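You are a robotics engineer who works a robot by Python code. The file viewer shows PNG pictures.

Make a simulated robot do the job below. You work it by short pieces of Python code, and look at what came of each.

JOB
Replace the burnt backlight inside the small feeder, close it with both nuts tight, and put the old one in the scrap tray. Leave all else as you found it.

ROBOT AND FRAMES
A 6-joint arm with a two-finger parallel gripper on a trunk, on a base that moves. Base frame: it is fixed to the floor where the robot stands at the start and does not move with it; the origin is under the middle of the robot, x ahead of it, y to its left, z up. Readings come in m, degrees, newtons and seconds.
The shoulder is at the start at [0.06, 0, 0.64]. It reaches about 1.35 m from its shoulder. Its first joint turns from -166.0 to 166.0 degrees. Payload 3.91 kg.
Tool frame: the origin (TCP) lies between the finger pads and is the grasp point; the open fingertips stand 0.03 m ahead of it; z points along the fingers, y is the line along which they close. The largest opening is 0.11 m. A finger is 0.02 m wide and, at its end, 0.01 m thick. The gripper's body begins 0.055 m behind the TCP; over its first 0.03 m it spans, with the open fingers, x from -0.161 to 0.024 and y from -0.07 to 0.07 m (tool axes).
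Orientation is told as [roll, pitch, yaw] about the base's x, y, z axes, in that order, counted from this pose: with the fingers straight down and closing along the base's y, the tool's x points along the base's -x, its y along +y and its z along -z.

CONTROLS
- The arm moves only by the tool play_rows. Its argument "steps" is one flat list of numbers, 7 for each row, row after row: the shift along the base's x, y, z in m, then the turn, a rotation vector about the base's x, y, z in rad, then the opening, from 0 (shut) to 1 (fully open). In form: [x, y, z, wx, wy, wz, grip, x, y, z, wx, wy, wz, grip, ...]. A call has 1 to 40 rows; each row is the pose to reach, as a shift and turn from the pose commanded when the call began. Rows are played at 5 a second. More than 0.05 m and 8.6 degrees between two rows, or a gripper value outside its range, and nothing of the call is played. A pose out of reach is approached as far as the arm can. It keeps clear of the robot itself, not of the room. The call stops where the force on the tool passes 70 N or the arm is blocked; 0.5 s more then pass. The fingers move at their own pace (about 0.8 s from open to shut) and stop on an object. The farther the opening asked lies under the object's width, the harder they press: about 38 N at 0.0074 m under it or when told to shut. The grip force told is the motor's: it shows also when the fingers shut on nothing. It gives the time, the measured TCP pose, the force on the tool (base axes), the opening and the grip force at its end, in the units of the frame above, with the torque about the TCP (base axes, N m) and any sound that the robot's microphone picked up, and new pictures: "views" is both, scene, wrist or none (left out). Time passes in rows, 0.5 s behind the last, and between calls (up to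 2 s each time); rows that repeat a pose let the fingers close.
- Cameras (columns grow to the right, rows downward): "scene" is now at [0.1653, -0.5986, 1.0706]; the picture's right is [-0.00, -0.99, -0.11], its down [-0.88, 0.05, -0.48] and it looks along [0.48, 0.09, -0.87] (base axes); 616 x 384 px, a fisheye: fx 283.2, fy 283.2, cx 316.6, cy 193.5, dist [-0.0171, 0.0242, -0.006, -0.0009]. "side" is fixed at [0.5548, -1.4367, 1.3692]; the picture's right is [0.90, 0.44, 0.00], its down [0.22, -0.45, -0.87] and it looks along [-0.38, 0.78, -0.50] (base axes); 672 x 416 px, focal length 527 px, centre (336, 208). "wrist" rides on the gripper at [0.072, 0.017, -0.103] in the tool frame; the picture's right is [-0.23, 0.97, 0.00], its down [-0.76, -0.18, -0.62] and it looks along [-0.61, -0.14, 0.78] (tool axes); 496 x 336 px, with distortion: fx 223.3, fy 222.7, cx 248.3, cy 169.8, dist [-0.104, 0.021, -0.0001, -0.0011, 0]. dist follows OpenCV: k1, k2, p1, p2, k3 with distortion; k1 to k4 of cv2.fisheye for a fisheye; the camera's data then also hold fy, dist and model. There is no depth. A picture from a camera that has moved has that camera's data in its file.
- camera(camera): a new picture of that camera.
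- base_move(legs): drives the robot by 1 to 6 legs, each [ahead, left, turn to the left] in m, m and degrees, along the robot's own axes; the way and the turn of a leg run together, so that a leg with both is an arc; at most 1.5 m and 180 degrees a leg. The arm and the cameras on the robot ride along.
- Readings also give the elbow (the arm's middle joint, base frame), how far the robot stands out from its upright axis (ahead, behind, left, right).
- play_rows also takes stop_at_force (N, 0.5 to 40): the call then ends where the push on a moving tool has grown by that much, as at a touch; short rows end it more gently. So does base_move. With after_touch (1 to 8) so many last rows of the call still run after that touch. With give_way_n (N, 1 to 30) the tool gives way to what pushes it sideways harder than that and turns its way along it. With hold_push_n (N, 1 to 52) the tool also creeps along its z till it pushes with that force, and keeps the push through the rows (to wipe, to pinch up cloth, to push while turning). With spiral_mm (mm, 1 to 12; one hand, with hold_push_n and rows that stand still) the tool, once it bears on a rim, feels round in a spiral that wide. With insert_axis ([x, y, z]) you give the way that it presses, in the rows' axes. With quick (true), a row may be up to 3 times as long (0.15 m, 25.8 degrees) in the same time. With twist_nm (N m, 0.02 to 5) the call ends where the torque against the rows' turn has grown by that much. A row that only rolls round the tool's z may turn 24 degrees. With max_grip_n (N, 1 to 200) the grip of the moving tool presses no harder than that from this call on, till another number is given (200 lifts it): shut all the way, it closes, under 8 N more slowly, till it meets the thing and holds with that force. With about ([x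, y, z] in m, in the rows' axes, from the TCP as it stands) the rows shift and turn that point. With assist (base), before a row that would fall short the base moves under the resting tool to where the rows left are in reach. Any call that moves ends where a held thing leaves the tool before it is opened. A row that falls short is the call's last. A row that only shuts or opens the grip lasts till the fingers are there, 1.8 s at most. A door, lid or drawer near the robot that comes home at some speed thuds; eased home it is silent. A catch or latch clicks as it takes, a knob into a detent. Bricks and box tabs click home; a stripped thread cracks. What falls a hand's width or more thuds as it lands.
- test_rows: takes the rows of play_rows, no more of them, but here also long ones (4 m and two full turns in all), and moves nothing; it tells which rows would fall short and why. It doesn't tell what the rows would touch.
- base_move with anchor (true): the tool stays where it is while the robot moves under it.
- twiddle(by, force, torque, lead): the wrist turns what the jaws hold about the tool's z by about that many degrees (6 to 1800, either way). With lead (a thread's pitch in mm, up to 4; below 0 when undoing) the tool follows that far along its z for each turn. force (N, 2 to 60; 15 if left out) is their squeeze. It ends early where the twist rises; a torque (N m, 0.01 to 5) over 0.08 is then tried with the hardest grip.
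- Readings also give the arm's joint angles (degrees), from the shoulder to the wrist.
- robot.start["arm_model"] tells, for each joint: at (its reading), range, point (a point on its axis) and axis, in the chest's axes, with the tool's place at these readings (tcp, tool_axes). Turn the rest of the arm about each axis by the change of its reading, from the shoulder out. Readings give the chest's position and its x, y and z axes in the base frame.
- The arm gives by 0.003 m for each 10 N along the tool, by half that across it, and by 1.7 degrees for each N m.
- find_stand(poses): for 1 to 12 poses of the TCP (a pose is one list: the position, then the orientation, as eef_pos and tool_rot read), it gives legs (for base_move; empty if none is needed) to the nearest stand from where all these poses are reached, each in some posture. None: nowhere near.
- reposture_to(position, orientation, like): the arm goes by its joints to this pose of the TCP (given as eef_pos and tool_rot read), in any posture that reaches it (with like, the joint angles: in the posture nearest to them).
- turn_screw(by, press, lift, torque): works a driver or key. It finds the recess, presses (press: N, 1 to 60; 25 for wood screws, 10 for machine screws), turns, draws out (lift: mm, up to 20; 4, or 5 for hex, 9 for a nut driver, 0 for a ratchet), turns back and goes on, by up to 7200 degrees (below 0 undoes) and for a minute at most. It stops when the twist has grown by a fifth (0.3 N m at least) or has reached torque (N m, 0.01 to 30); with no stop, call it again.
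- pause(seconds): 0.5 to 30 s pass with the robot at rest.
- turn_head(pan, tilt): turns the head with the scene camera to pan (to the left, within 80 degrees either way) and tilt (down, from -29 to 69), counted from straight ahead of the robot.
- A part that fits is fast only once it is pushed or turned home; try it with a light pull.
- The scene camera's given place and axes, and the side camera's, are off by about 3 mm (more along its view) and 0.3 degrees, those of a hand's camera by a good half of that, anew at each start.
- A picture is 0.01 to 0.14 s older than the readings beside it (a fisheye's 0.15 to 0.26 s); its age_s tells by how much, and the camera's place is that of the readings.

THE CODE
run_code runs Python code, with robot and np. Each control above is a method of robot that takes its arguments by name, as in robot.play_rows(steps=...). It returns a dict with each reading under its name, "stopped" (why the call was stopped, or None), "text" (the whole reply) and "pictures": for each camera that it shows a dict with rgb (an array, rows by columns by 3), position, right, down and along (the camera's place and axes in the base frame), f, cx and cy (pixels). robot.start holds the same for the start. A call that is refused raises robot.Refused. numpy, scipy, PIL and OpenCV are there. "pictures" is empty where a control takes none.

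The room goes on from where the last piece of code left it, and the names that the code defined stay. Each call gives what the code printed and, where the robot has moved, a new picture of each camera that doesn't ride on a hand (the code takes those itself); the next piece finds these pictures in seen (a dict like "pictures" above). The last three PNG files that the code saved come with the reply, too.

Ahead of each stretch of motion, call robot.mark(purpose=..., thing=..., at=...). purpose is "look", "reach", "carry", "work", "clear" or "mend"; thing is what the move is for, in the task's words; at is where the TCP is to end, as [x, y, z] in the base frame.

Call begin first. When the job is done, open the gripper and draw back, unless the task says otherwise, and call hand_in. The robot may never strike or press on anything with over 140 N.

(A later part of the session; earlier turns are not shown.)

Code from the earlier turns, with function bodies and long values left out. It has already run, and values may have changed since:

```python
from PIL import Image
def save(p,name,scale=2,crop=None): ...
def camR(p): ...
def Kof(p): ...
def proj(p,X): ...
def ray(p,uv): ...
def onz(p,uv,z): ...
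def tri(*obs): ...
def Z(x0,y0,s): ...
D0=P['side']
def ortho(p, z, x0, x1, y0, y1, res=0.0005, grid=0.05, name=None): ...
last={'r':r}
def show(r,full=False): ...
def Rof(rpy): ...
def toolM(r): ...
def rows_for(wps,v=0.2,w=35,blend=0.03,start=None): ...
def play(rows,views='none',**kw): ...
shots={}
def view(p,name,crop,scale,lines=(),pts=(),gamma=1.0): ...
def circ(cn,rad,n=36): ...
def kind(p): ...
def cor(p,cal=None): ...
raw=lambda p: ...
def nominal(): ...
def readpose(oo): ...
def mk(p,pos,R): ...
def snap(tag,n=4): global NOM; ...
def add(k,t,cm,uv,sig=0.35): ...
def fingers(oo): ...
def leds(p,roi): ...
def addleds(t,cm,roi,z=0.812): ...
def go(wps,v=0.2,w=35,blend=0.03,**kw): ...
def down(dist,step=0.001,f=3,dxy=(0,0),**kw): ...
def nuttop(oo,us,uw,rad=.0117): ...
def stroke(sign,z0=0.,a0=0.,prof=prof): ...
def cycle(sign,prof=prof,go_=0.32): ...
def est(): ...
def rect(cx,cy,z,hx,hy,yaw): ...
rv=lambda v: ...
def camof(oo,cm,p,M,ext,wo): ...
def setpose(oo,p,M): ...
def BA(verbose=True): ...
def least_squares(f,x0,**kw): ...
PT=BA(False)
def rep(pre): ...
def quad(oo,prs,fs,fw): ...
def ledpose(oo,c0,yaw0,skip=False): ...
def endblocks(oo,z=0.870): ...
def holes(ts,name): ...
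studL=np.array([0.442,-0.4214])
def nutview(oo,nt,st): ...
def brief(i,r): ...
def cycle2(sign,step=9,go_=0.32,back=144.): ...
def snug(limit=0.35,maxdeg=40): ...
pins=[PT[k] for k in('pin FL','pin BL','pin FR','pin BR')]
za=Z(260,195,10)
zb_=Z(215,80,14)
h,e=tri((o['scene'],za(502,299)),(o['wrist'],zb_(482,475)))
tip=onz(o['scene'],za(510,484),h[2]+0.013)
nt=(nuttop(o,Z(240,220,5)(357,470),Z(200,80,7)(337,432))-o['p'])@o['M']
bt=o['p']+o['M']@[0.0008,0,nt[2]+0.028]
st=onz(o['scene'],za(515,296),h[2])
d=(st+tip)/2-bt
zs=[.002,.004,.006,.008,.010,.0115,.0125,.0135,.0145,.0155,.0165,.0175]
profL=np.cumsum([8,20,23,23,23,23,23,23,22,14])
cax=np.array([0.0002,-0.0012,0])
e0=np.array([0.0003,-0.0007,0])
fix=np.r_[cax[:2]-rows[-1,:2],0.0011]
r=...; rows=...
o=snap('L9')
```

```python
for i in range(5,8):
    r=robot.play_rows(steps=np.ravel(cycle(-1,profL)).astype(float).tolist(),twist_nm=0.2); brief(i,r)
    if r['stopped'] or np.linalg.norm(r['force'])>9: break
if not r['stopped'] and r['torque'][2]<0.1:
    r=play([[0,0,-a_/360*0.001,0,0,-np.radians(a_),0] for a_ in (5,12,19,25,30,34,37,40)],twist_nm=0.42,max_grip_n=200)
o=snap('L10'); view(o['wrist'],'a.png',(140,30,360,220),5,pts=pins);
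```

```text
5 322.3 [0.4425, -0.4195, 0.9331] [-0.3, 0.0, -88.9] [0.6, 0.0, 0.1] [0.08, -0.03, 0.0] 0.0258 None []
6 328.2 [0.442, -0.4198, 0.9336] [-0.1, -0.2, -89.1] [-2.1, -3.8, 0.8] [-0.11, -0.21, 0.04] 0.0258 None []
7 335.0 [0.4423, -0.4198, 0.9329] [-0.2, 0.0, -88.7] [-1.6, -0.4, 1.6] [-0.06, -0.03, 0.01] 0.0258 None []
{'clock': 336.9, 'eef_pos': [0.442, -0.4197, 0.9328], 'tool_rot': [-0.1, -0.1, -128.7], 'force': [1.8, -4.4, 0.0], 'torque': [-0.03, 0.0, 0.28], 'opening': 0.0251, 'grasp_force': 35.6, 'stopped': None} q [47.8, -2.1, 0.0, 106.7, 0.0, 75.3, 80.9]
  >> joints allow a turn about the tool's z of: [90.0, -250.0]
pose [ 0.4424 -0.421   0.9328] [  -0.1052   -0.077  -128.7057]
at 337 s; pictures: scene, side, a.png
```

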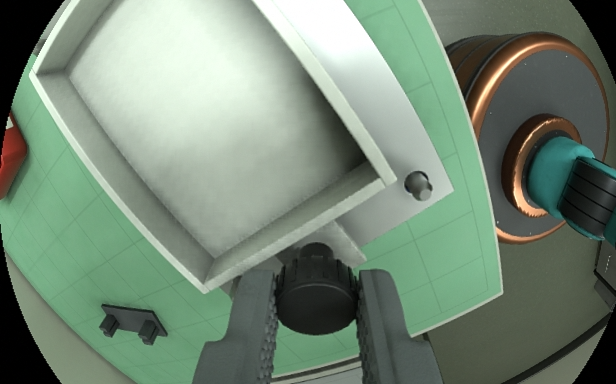

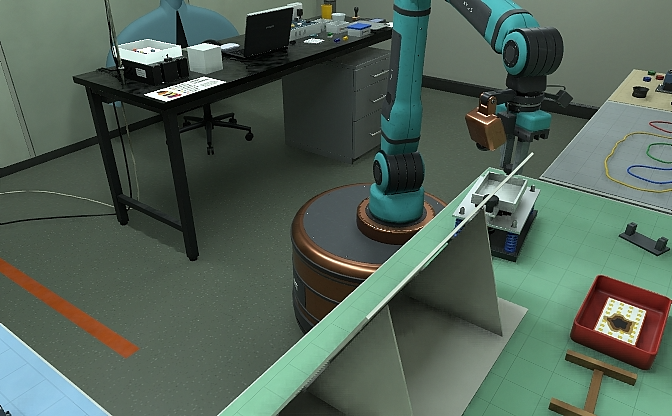

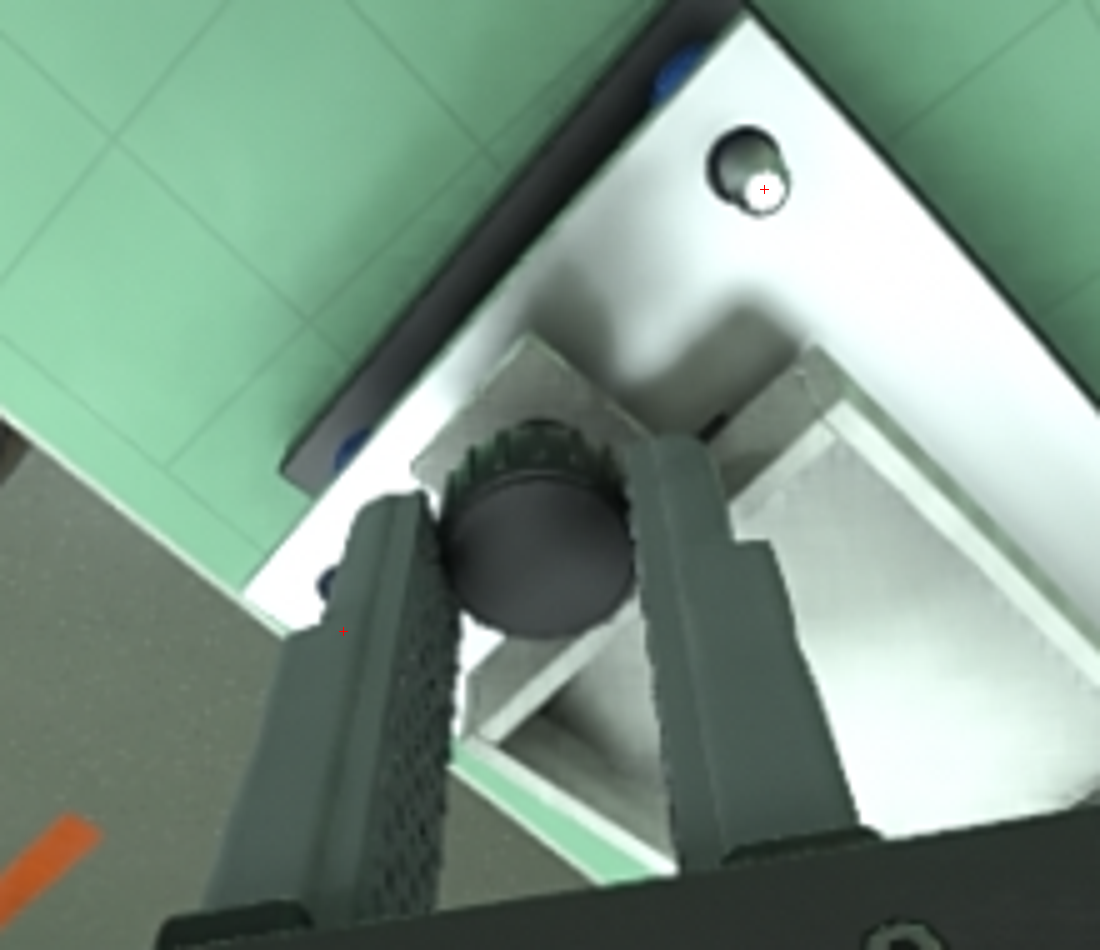

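```python
r=play([[0,0,0,0,0,-np.radians(a_),0] for a_ in (2.5,5,7,9)],twist_nm=0.28)
o=snap('L11'); view(o['wrist'],'a.png',(140,30,360,220),5,pts=pins);
```

```text
{'clock': 338.0, 'eef_pos': [0.442, -0.4196, 0.9328], 'tool_rot': [0.0, 0.1, -137.1], 'force': [1.9, -3.4, 0.2], 'torque': [-0.05, -0.06, 0.39], 'opening': 0.0251, 'grasp_force': 35.4, 'stopped': None} q [47.8, -2.1, 0.0, 106.8, 0.0, 75.2, 89.3]
  >> joints allow a turn about the tool's z of: [80.0, -260.0]
pose [ 0.4425 -0.4206  0.9328] [  -0.0406    0.0222 -137.1436]
at 338 s; pictures: scene, side, a.png
```

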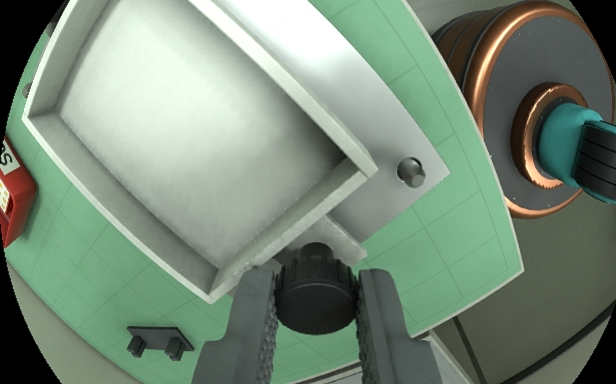

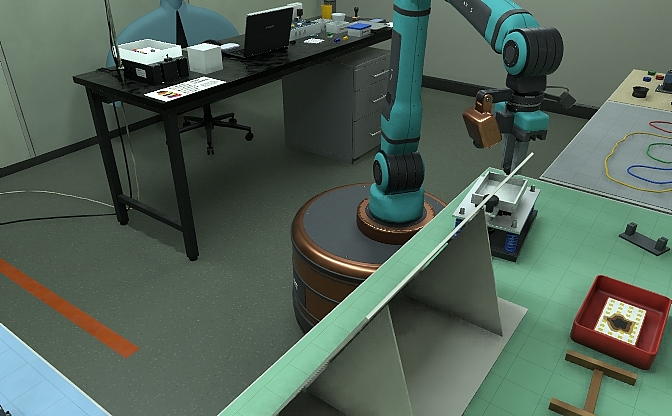

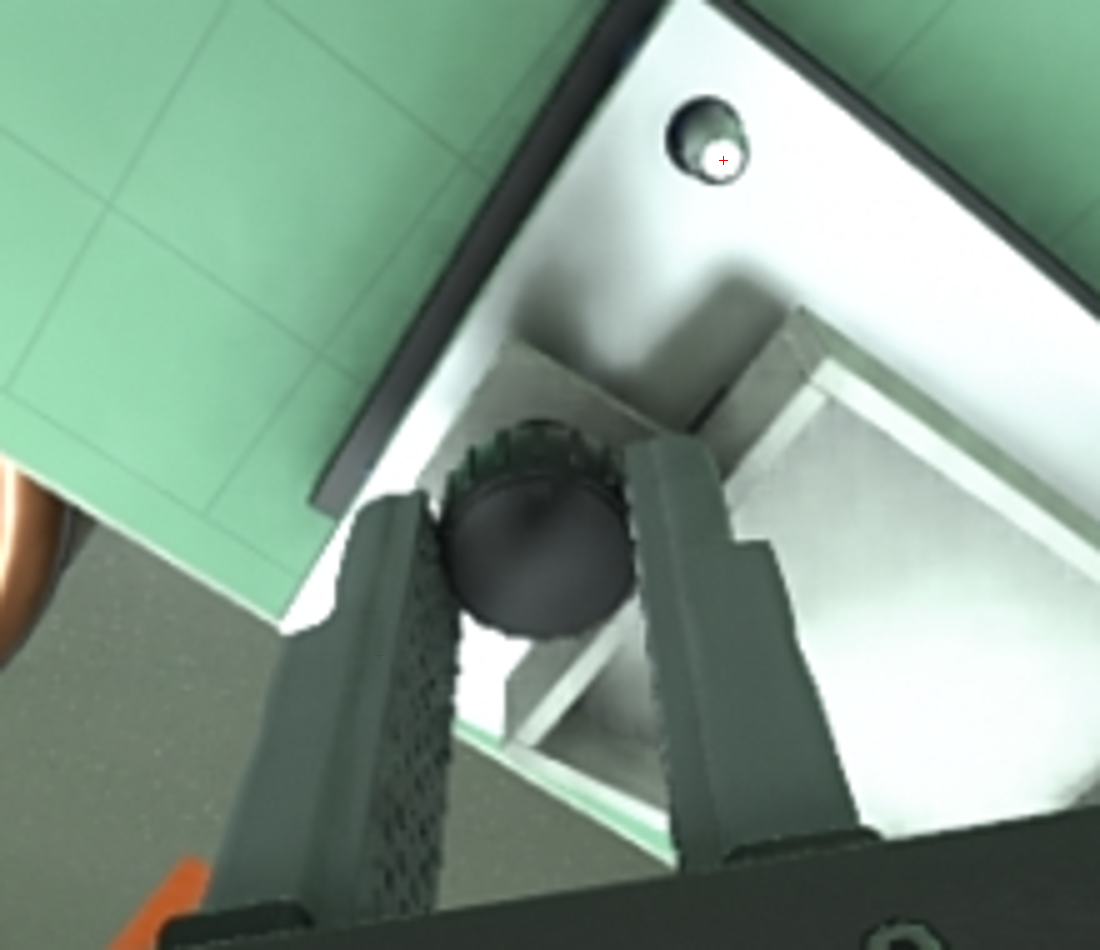

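```python
robot.mark(purpose='clear',thing='left nut',at=[0.43,-0.41,1.08])
play([[0,0,0,0,0,0,0.29],[0,0,0,0,0,0,0.38]]); shots['L11']['r2']=last['r']
go([([0.4425,-0.4206,0.985],-137,0.5),([0.43,-0.41,1.08],-137,1.0)],v=0.15)
o=snap('END'); Lc=[circ(PT['nutL'],.0117),circ([0.4355,-0.5692,0.9105],.0117),rect(0.4389,-0.4954,0.8987,.0396,.0546,-2.7)]
view(o['scene'],'a.png',(0,0,616,384),2,Lc,pins); view(o['wrist'],'b.png',(0,0,496,336),3,Lc,pins)
Image.fromarray(np.hstack([view(p_,None,(440,140,672,416),3) for p_ in(D0,o['side'])])).save('c.png')
```

```text
{'clock': 339.0, 'eef_pos': [0.4413, -0.4217, 0.9335], 'tool_rot': [-0.3, 0.0, -137.7], 'force': [-0.2, -0.4, -0.7], 'torque': [0.01, 0.03, -0.02], 'opening': 0.0422, 'grasp_force': 0.0, 'stopped': None} q [47.8, -2.0, 0.0, 106.7, 0.0, 75.4, 89.9]
  >> mean force: [0.23, -0.53, -0.48]
  >> joints allow a turn about the tool's z of: [80.0, -260.0]
{'clock': 341.2, 'eef_pos': [0.4308, -0.4103, 1.0803], 'tool_rot': [-0.4, -0.1, -137.7], 'force': [0.3, -0.6, 0.2], 'torque': [0.0, -0.03, 0.02], 'opening': 0.1102, 'grasp_force': 0.0, 'stopped': None} q [48.0, -4.0, 0.0, 93.3, -0.1, 90.9, 89.8]
  >> joints allow a turn about the tool's z of: [80.0, -260.0]
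pose [ 0.4309 -0.4108  1.0802] [  -0.3719   -0.1274 -137.717 ]
at 341 s; pictures: scene, side, a.png, b.png, c.png
```

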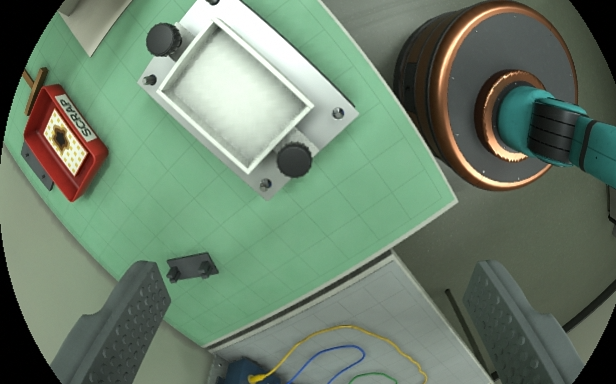

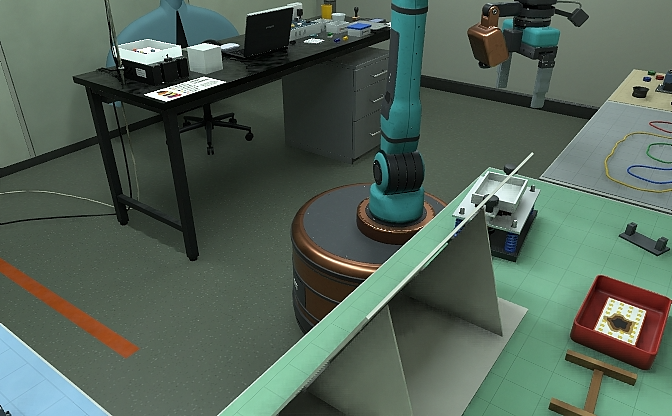

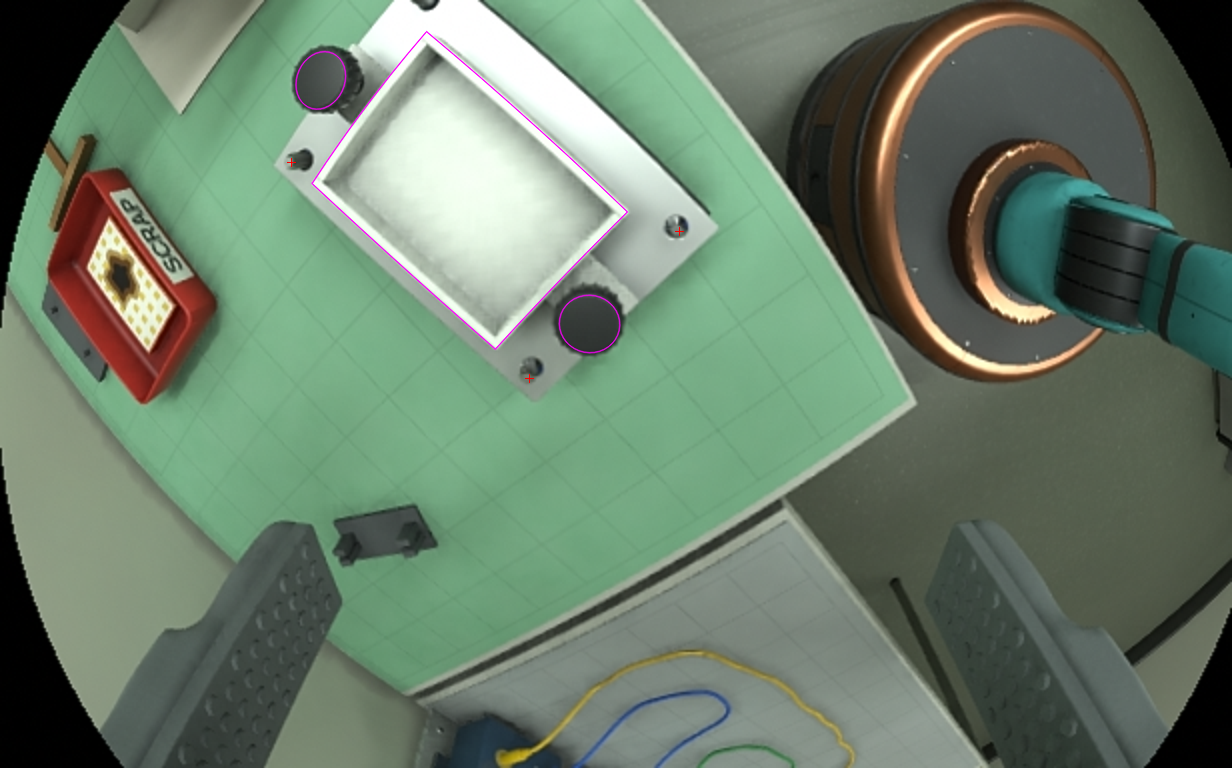

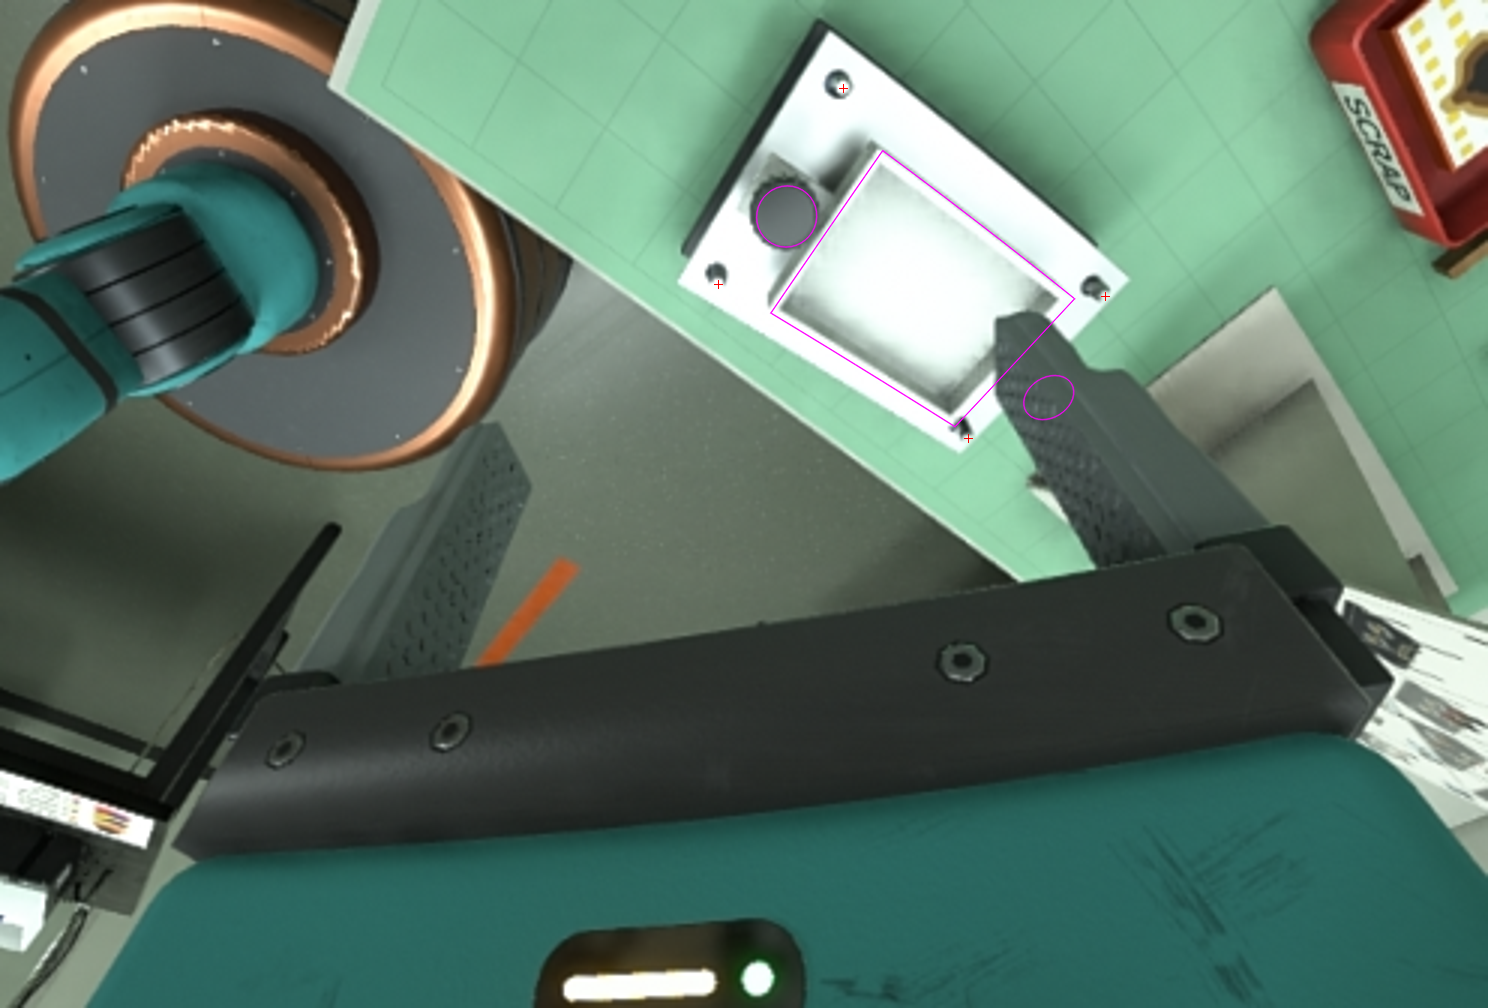

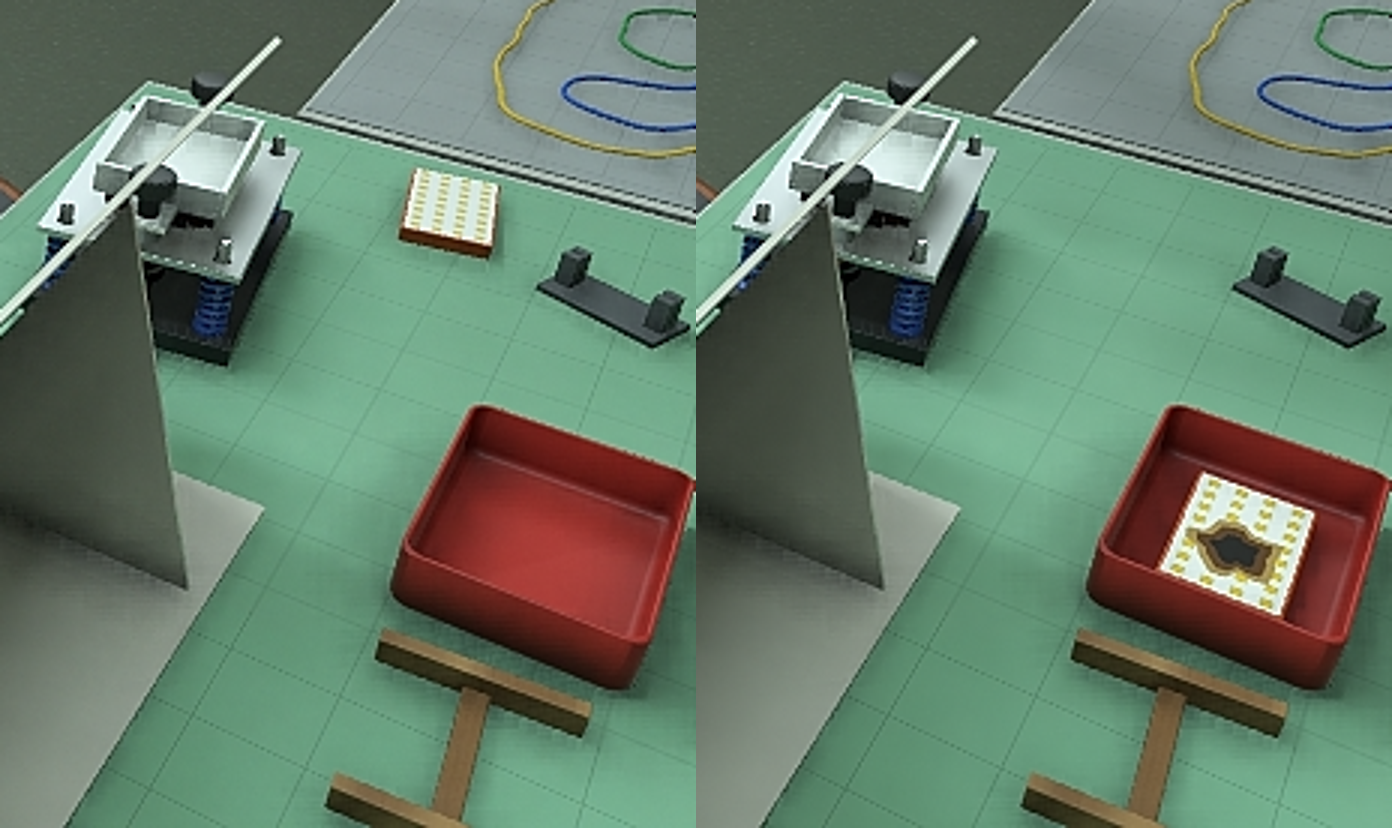

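Request:
hand_in()

```text
Handed in.
```

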